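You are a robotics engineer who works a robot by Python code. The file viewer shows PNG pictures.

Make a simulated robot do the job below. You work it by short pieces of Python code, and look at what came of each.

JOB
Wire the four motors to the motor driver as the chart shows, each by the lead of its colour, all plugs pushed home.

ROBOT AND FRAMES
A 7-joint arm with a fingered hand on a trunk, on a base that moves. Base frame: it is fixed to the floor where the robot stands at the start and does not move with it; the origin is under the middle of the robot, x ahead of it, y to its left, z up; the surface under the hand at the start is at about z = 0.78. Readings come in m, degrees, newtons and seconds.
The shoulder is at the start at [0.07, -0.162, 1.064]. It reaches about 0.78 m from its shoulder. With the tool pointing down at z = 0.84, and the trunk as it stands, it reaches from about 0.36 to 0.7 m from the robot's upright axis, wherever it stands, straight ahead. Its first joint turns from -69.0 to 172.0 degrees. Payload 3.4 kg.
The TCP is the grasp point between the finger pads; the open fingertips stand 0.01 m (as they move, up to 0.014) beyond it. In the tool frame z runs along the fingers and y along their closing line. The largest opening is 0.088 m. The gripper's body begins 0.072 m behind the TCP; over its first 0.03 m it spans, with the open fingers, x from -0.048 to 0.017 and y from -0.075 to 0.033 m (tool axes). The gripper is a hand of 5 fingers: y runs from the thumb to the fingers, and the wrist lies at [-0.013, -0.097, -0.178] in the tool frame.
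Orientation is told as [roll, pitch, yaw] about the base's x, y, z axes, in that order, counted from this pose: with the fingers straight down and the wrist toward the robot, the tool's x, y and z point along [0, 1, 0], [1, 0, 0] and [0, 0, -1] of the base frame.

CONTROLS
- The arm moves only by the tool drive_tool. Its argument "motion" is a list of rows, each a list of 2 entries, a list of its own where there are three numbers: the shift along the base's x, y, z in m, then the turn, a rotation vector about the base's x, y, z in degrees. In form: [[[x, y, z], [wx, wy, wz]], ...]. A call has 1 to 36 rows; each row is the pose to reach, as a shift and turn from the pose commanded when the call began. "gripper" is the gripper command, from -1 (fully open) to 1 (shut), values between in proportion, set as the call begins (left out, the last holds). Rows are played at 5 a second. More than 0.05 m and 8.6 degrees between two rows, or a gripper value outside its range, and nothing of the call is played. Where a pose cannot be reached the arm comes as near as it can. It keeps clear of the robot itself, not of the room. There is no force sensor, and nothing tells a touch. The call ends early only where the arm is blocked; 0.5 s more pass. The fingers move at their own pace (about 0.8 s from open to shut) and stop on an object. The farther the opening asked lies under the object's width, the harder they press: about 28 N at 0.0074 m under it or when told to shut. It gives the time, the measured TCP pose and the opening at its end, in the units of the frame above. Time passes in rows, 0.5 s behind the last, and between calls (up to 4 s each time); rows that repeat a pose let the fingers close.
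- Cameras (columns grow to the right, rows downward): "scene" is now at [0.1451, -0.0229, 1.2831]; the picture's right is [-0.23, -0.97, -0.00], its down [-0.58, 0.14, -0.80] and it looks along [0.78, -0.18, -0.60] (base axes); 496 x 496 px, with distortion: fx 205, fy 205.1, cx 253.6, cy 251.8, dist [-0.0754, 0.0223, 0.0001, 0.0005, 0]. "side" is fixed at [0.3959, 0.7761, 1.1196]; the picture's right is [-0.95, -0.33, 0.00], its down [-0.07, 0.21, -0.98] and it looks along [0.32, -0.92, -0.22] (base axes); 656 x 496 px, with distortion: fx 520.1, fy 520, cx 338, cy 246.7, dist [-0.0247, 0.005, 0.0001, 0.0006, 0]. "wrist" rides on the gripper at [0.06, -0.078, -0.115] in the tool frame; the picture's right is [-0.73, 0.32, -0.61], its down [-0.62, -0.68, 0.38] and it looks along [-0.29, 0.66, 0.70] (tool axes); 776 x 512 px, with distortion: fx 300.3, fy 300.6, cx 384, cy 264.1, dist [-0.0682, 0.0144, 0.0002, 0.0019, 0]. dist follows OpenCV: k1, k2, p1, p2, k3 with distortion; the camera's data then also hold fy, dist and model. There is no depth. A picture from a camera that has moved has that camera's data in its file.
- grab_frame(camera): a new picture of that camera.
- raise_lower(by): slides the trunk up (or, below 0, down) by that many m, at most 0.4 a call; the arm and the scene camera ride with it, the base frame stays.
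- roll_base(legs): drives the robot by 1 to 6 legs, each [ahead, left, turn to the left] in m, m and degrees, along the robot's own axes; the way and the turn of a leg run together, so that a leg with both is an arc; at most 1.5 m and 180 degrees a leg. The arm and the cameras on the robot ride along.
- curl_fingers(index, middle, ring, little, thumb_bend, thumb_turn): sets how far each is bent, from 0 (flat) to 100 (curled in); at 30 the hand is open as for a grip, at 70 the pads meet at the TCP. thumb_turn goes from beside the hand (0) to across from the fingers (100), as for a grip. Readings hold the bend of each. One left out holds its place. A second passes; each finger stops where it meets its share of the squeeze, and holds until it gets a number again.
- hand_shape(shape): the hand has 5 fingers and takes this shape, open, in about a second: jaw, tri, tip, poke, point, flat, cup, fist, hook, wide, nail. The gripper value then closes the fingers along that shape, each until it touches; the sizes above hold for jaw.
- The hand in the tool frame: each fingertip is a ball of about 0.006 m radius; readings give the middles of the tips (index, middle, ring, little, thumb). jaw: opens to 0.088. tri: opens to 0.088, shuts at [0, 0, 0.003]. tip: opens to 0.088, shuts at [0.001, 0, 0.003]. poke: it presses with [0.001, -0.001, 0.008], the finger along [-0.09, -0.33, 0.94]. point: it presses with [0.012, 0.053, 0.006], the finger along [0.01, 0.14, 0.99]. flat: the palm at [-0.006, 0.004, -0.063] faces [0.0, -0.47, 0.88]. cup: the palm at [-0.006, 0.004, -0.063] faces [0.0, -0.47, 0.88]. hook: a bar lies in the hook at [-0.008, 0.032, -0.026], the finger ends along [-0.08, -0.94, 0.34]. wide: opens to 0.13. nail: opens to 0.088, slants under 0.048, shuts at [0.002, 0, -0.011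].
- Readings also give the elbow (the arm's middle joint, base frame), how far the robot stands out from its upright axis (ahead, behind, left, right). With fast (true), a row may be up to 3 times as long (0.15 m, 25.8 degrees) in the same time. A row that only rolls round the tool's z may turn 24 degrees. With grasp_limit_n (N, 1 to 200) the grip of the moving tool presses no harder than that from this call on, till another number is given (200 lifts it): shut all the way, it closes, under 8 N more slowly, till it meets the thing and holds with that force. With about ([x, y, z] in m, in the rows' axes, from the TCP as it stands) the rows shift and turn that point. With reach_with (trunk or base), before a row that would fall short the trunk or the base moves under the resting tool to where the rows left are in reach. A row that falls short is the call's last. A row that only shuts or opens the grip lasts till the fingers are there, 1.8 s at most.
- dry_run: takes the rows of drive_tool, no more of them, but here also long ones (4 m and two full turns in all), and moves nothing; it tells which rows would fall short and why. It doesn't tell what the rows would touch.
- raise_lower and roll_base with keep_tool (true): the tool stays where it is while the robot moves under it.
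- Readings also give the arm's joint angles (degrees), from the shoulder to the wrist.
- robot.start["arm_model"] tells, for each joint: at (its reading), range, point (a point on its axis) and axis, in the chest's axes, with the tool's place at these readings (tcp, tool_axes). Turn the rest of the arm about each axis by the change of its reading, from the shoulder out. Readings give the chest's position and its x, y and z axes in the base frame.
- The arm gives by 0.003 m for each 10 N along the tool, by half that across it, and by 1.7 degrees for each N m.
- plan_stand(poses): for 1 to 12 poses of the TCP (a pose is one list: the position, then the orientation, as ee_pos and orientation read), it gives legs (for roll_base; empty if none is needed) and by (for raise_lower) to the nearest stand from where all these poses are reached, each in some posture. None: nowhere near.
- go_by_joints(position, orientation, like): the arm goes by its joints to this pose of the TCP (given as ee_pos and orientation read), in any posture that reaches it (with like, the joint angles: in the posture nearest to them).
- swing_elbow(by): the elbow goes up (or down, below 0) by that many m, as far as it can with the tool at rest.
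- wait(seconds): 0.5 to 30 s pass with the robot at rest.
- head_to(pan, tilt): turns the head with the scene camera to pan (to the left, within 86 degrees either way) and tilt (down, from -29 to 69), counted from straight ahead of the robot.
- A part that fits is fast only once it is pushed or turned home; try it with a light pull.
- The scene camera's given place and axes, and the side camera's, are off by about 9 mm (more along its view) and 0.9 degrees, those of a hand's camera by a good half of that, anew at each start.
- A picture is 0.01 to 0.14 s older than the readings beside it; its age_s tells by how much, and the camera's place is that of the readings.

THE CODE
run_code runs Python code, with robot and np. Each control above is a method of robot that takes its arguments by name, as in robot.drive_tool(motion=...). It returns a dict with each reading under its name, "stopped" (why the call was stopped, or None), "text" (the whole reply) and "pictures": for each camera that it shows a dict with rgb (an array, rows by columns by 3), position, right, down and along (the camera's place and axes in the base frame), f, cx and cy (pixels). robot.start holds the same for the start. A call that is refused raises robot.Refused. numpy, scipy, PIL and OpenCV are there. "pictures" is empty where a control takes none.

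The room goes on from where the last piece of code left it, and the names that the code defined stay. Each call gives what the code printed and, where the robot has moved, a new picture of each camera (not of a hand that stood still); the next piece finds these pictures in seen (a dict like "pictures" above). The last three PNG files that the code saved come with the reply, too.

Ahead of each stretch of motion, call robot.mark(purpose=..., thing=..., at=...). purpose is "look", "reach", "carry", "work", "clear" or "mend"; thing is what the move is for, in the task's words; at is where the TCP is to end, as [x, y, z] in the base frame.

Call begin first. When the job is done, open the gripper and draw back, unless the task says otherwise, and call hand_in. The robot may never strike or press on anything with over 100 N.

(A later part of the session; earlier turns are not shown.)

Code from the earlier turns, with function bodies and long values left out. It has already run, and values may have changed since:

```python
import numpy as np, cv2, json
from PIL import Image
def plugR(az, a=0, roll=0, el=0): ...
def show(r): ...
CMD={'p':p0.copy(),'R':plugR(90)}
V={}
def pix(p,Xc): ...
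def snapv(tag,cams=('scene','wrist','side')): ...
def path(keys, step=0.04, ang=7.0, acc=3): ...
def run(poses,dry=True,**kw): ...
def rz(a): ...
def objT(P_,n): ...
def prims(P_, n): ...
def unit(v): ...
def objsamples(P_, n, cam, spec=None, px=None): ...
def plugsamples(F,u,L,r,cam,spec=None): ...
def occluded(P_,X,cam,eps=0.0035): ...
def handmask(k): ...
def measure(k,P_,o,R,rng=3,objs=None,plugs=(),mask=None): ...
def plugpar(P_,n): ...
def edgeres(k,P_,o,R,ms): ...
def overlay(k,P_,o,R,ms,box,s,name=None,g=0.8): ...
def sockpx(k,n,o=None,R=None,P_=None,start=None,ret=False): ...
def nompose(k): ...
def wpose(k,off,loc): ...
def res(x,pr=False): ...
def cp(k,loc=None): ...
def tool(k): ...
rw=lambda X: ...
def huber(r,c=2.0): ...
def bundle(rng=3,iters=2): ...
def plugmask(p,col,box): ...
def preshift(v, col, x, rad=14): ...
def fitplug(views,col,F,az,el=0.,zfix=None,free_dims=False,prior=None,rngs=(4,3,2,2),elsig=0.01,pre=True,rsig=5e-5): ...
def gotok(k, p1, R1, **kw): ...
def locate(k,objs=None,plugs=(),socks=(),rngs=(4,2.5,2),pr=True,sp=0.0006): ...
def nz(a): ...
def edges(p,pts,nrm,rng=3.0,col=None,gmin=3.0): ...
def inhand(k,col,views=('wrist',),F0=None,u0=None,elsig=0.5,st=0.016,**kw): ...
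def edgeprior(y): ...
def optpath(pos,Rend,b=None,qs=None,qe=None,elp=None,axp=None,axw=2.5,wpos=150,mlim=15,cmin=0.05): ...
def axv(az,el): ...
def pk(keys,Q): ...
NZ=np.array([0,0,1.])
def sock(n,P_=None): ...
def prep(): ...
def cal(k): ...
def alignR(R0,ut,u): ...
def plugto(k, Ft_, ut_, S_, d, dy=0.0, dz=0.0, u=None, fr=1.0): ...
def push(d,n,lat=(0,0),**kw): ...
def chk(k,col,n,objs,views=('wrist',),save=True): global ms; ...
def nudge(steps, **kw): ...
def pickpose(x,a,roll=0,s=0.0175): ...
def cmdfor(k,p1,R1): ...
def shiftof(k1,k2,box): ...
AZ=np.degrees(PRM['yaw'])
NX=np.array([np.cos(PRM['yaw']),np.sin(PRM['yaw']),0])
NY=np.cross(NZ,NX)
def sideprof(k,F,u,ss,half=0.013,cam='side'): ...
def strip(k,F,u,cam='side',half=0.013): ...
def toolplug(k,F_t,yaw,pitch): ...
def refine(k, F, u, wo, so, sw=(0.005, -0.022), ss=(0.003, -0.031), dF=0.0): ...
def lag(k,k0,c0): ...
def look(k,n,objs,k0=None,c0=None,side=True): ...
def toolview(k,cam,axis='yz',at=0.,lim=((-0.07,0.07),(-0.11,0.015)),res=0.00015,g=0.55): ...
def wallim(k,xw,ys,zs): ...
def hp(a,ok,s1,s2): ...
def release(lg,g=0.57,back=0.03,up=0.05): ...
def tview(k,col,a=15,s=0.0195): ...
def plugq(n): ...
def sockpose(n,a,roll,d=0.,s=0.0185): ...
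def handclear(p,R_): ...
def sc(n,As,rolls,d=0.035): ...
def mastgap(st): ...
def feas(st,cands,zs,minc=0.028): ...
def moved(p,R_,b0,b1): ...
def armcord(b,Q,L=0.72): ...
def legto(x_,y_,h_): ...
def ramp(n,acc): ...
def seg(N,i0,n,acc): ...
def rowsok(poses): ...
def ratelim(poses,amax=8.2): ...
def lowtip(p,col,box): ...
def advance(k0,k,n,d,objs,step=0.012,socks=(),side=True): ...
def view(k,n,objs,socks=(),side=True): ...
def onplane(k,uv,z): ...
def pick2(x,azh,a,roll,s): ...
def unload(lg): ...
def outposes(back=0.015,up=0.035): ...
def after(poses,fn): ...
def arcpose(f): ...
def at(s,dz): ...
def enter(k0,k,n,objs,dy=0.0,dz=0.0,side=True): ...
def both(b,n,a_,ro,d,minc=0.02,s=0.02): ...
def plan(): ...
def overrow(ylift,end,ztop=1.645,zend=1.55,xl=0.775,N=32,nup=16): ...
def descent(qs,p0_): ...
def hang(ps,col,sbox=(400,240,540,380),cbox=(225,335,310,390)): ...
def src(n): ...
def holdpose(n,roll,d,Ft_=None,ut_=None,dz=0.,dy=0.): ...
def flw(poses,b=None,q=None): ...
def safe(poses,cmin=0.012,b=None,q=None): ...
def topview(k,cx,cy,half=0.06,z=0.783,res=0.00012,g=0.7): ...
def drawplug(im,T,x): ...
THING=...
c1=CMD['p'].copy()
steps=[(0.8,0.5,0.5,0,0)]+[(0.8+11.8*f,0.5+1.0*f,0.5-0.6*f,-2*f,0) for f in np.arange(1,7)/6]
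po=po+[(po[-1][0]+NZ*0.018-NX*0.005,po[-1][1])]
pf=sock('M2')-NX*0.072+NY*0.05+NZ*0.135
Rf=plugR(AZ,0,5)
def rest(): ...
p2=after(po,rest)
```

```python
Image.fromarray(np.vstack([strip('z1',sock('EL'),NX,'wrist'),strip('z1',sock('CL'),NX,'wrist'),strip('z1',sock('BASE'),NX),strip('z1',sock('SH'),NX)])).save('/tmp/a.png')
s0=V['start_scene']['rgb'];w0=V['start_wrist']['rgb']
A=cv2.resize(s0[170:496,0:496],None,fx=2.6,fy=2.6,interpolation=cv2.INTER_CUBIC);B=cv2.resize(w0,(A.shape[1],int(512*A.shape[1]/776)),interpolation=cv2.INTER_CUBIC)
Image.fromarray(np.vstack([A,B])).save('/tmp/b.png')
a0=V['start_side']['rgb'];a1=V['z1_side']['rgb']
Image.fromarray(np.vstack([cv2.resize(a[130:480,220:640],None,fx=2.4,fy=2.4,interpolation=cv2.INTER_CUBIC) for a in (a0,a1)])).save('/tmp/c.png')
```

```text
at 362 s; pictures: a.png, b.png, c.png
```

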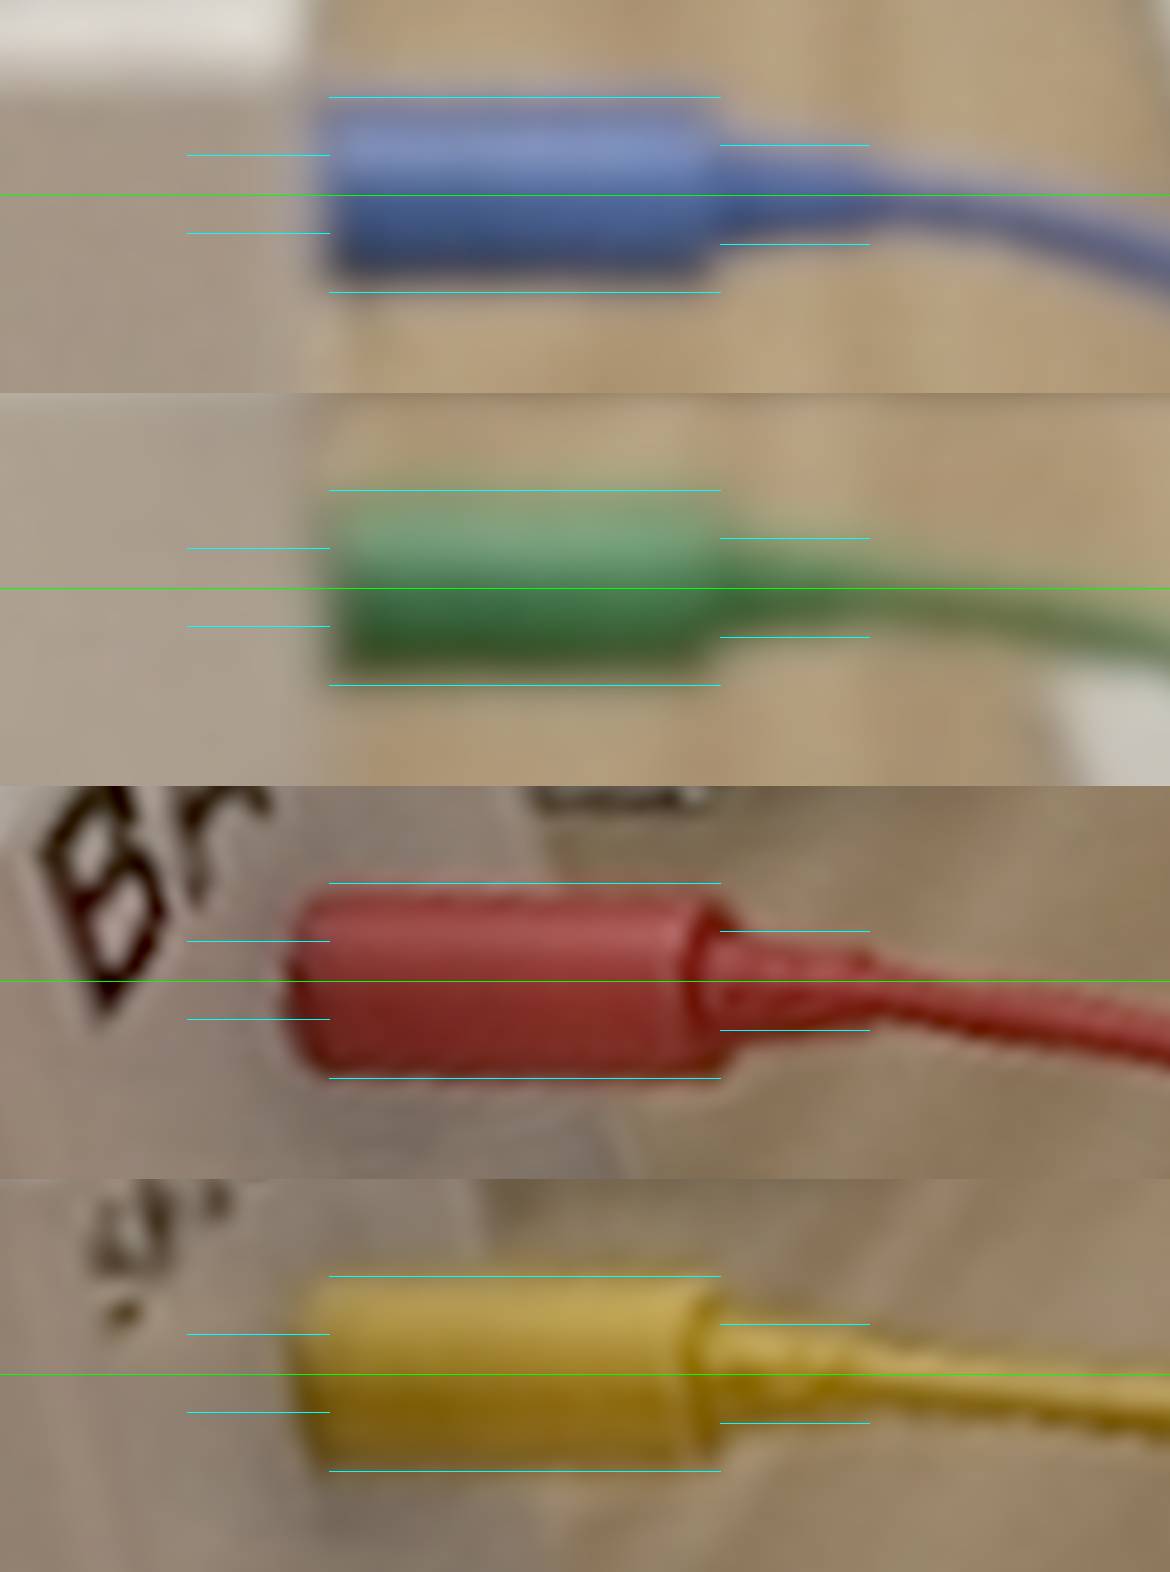

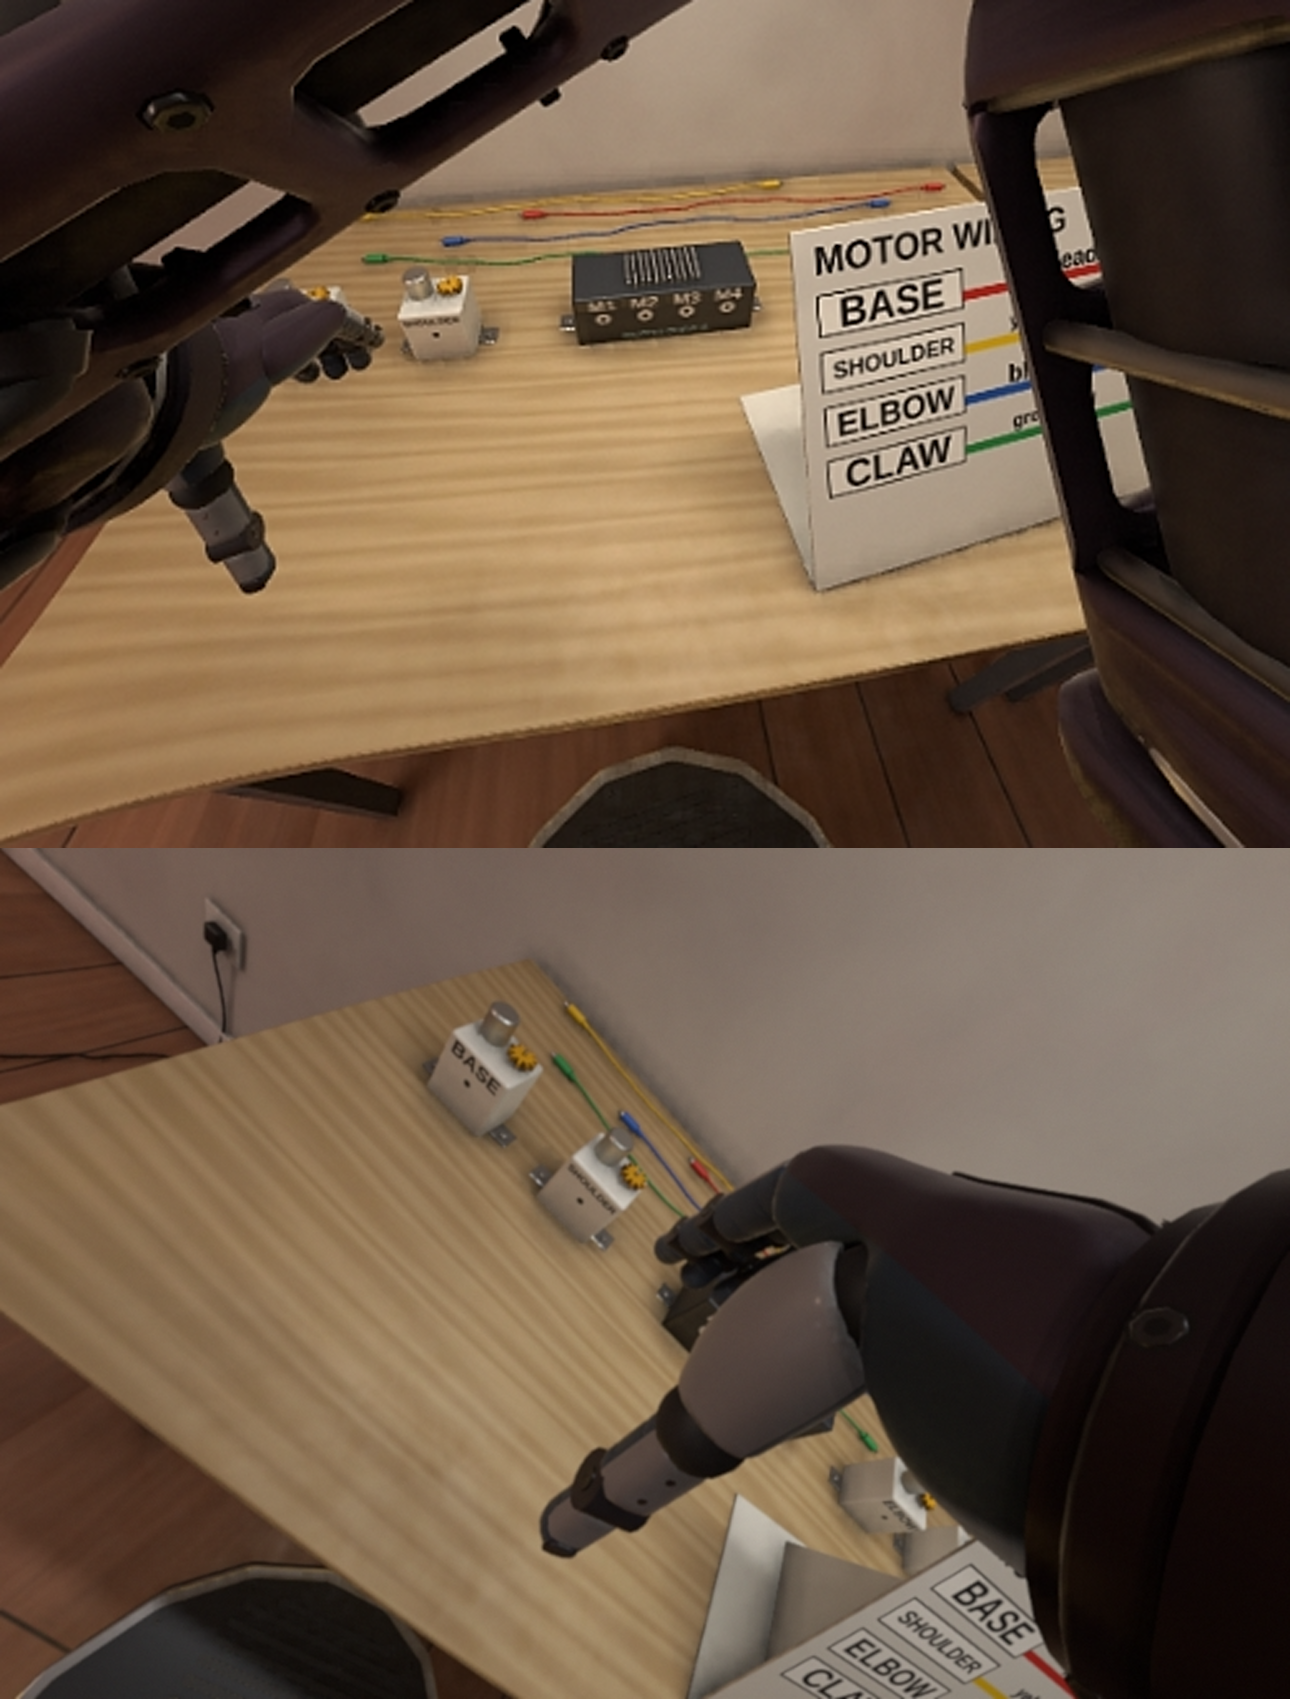

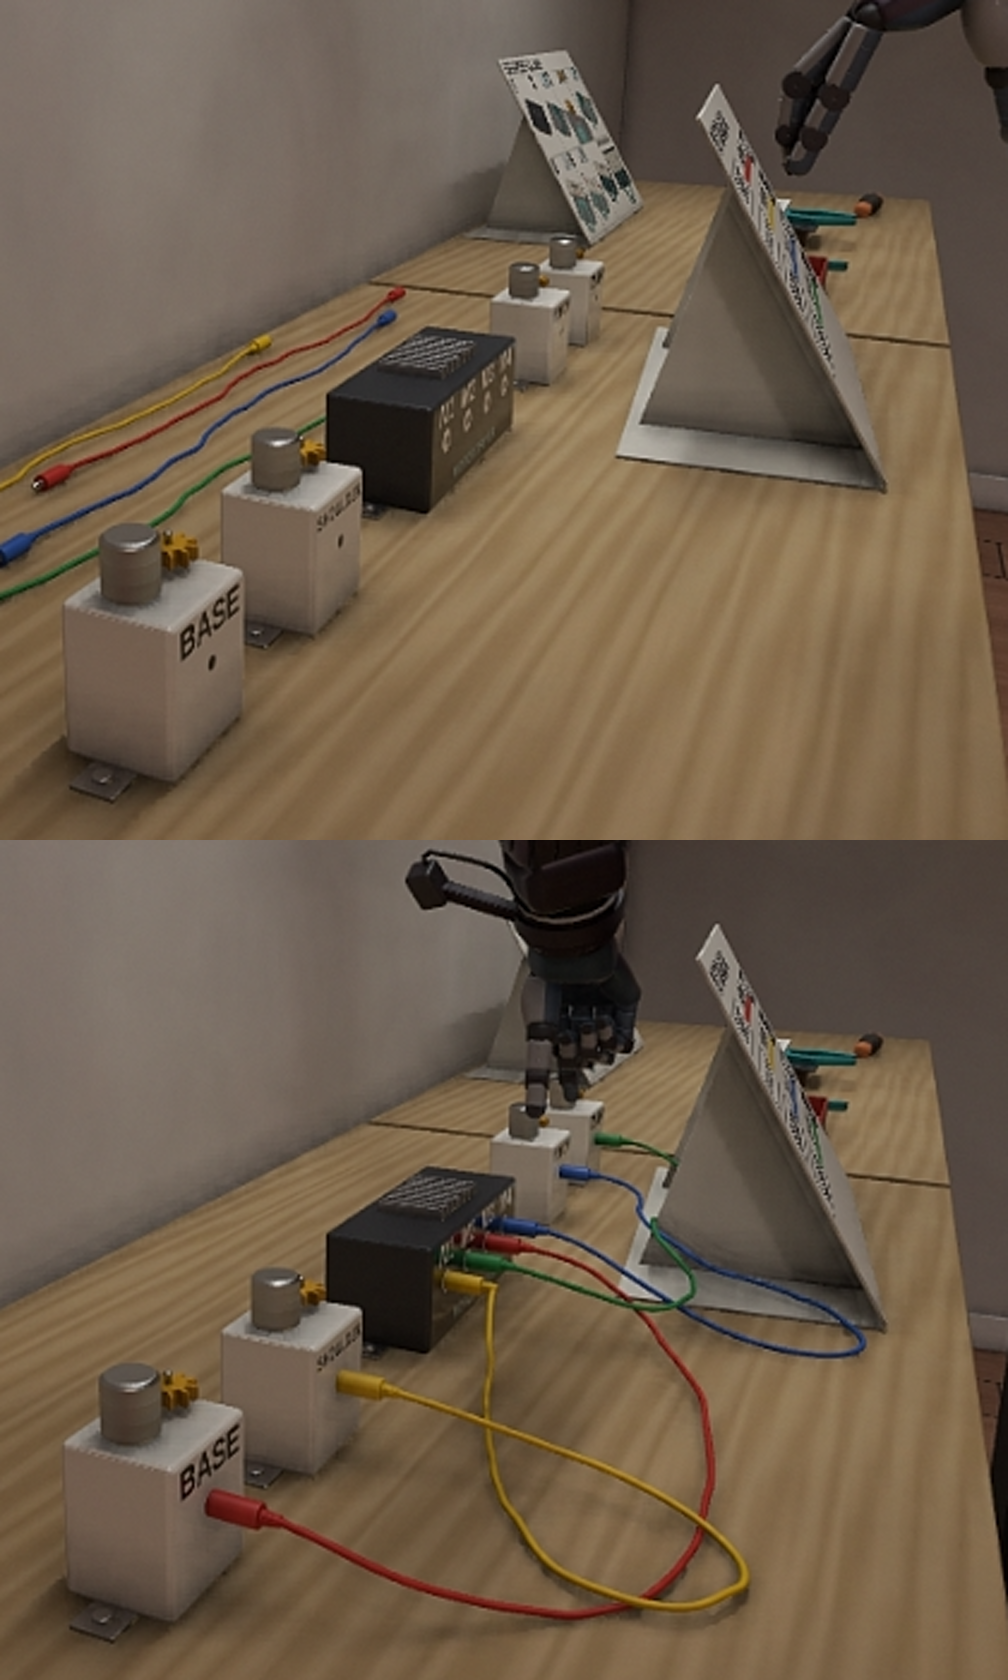

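```python
def chartview(k):
    p=V[k];o,R=cp(k);ys=np.linspace(-0.17,-0.61,560);ss=np.linspace(1.02,0,380);Y,S_=np.meshgrid(ys,ss)
    X=np.stack([0.262+S_*0.152+(Y+0.178)*0.02,Y,0.778+S_*0.264],-1);uv=pix(p,(X-o)@R).astype(np.float32)
    im=np.ascontiguousarray(cv2.remap(p['rgb'],uv[...,0],uv[...,1],cv2.INTER_CUBIC));cv2.putText(im,k,(5,372),0,0.6,(255,255,0),1);return im
ks=['way1_scene','way2_scene','rh_scene','rmid_scene','rpull_scene','turn_scene']
Image.fromarray(np.vstack([np.hstack([chartview(k) for k in ks[i:i+2]]) for i in (0,2,4)])).save('/tmp/a.png')
```

```text
at 362 s; pictures: a.png
```

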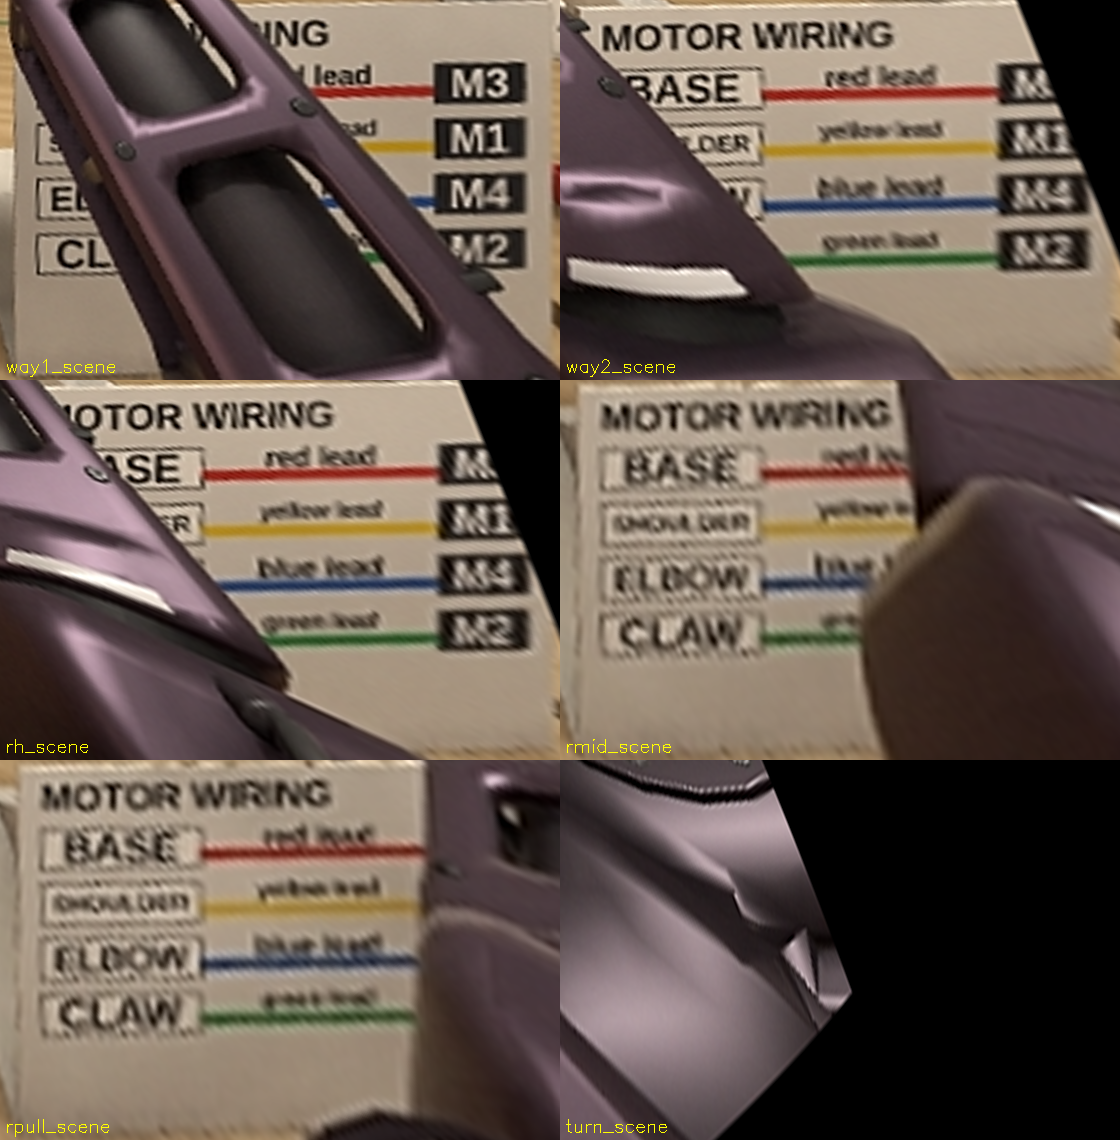

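Request:
hand_in()

```text
Handed in.
```

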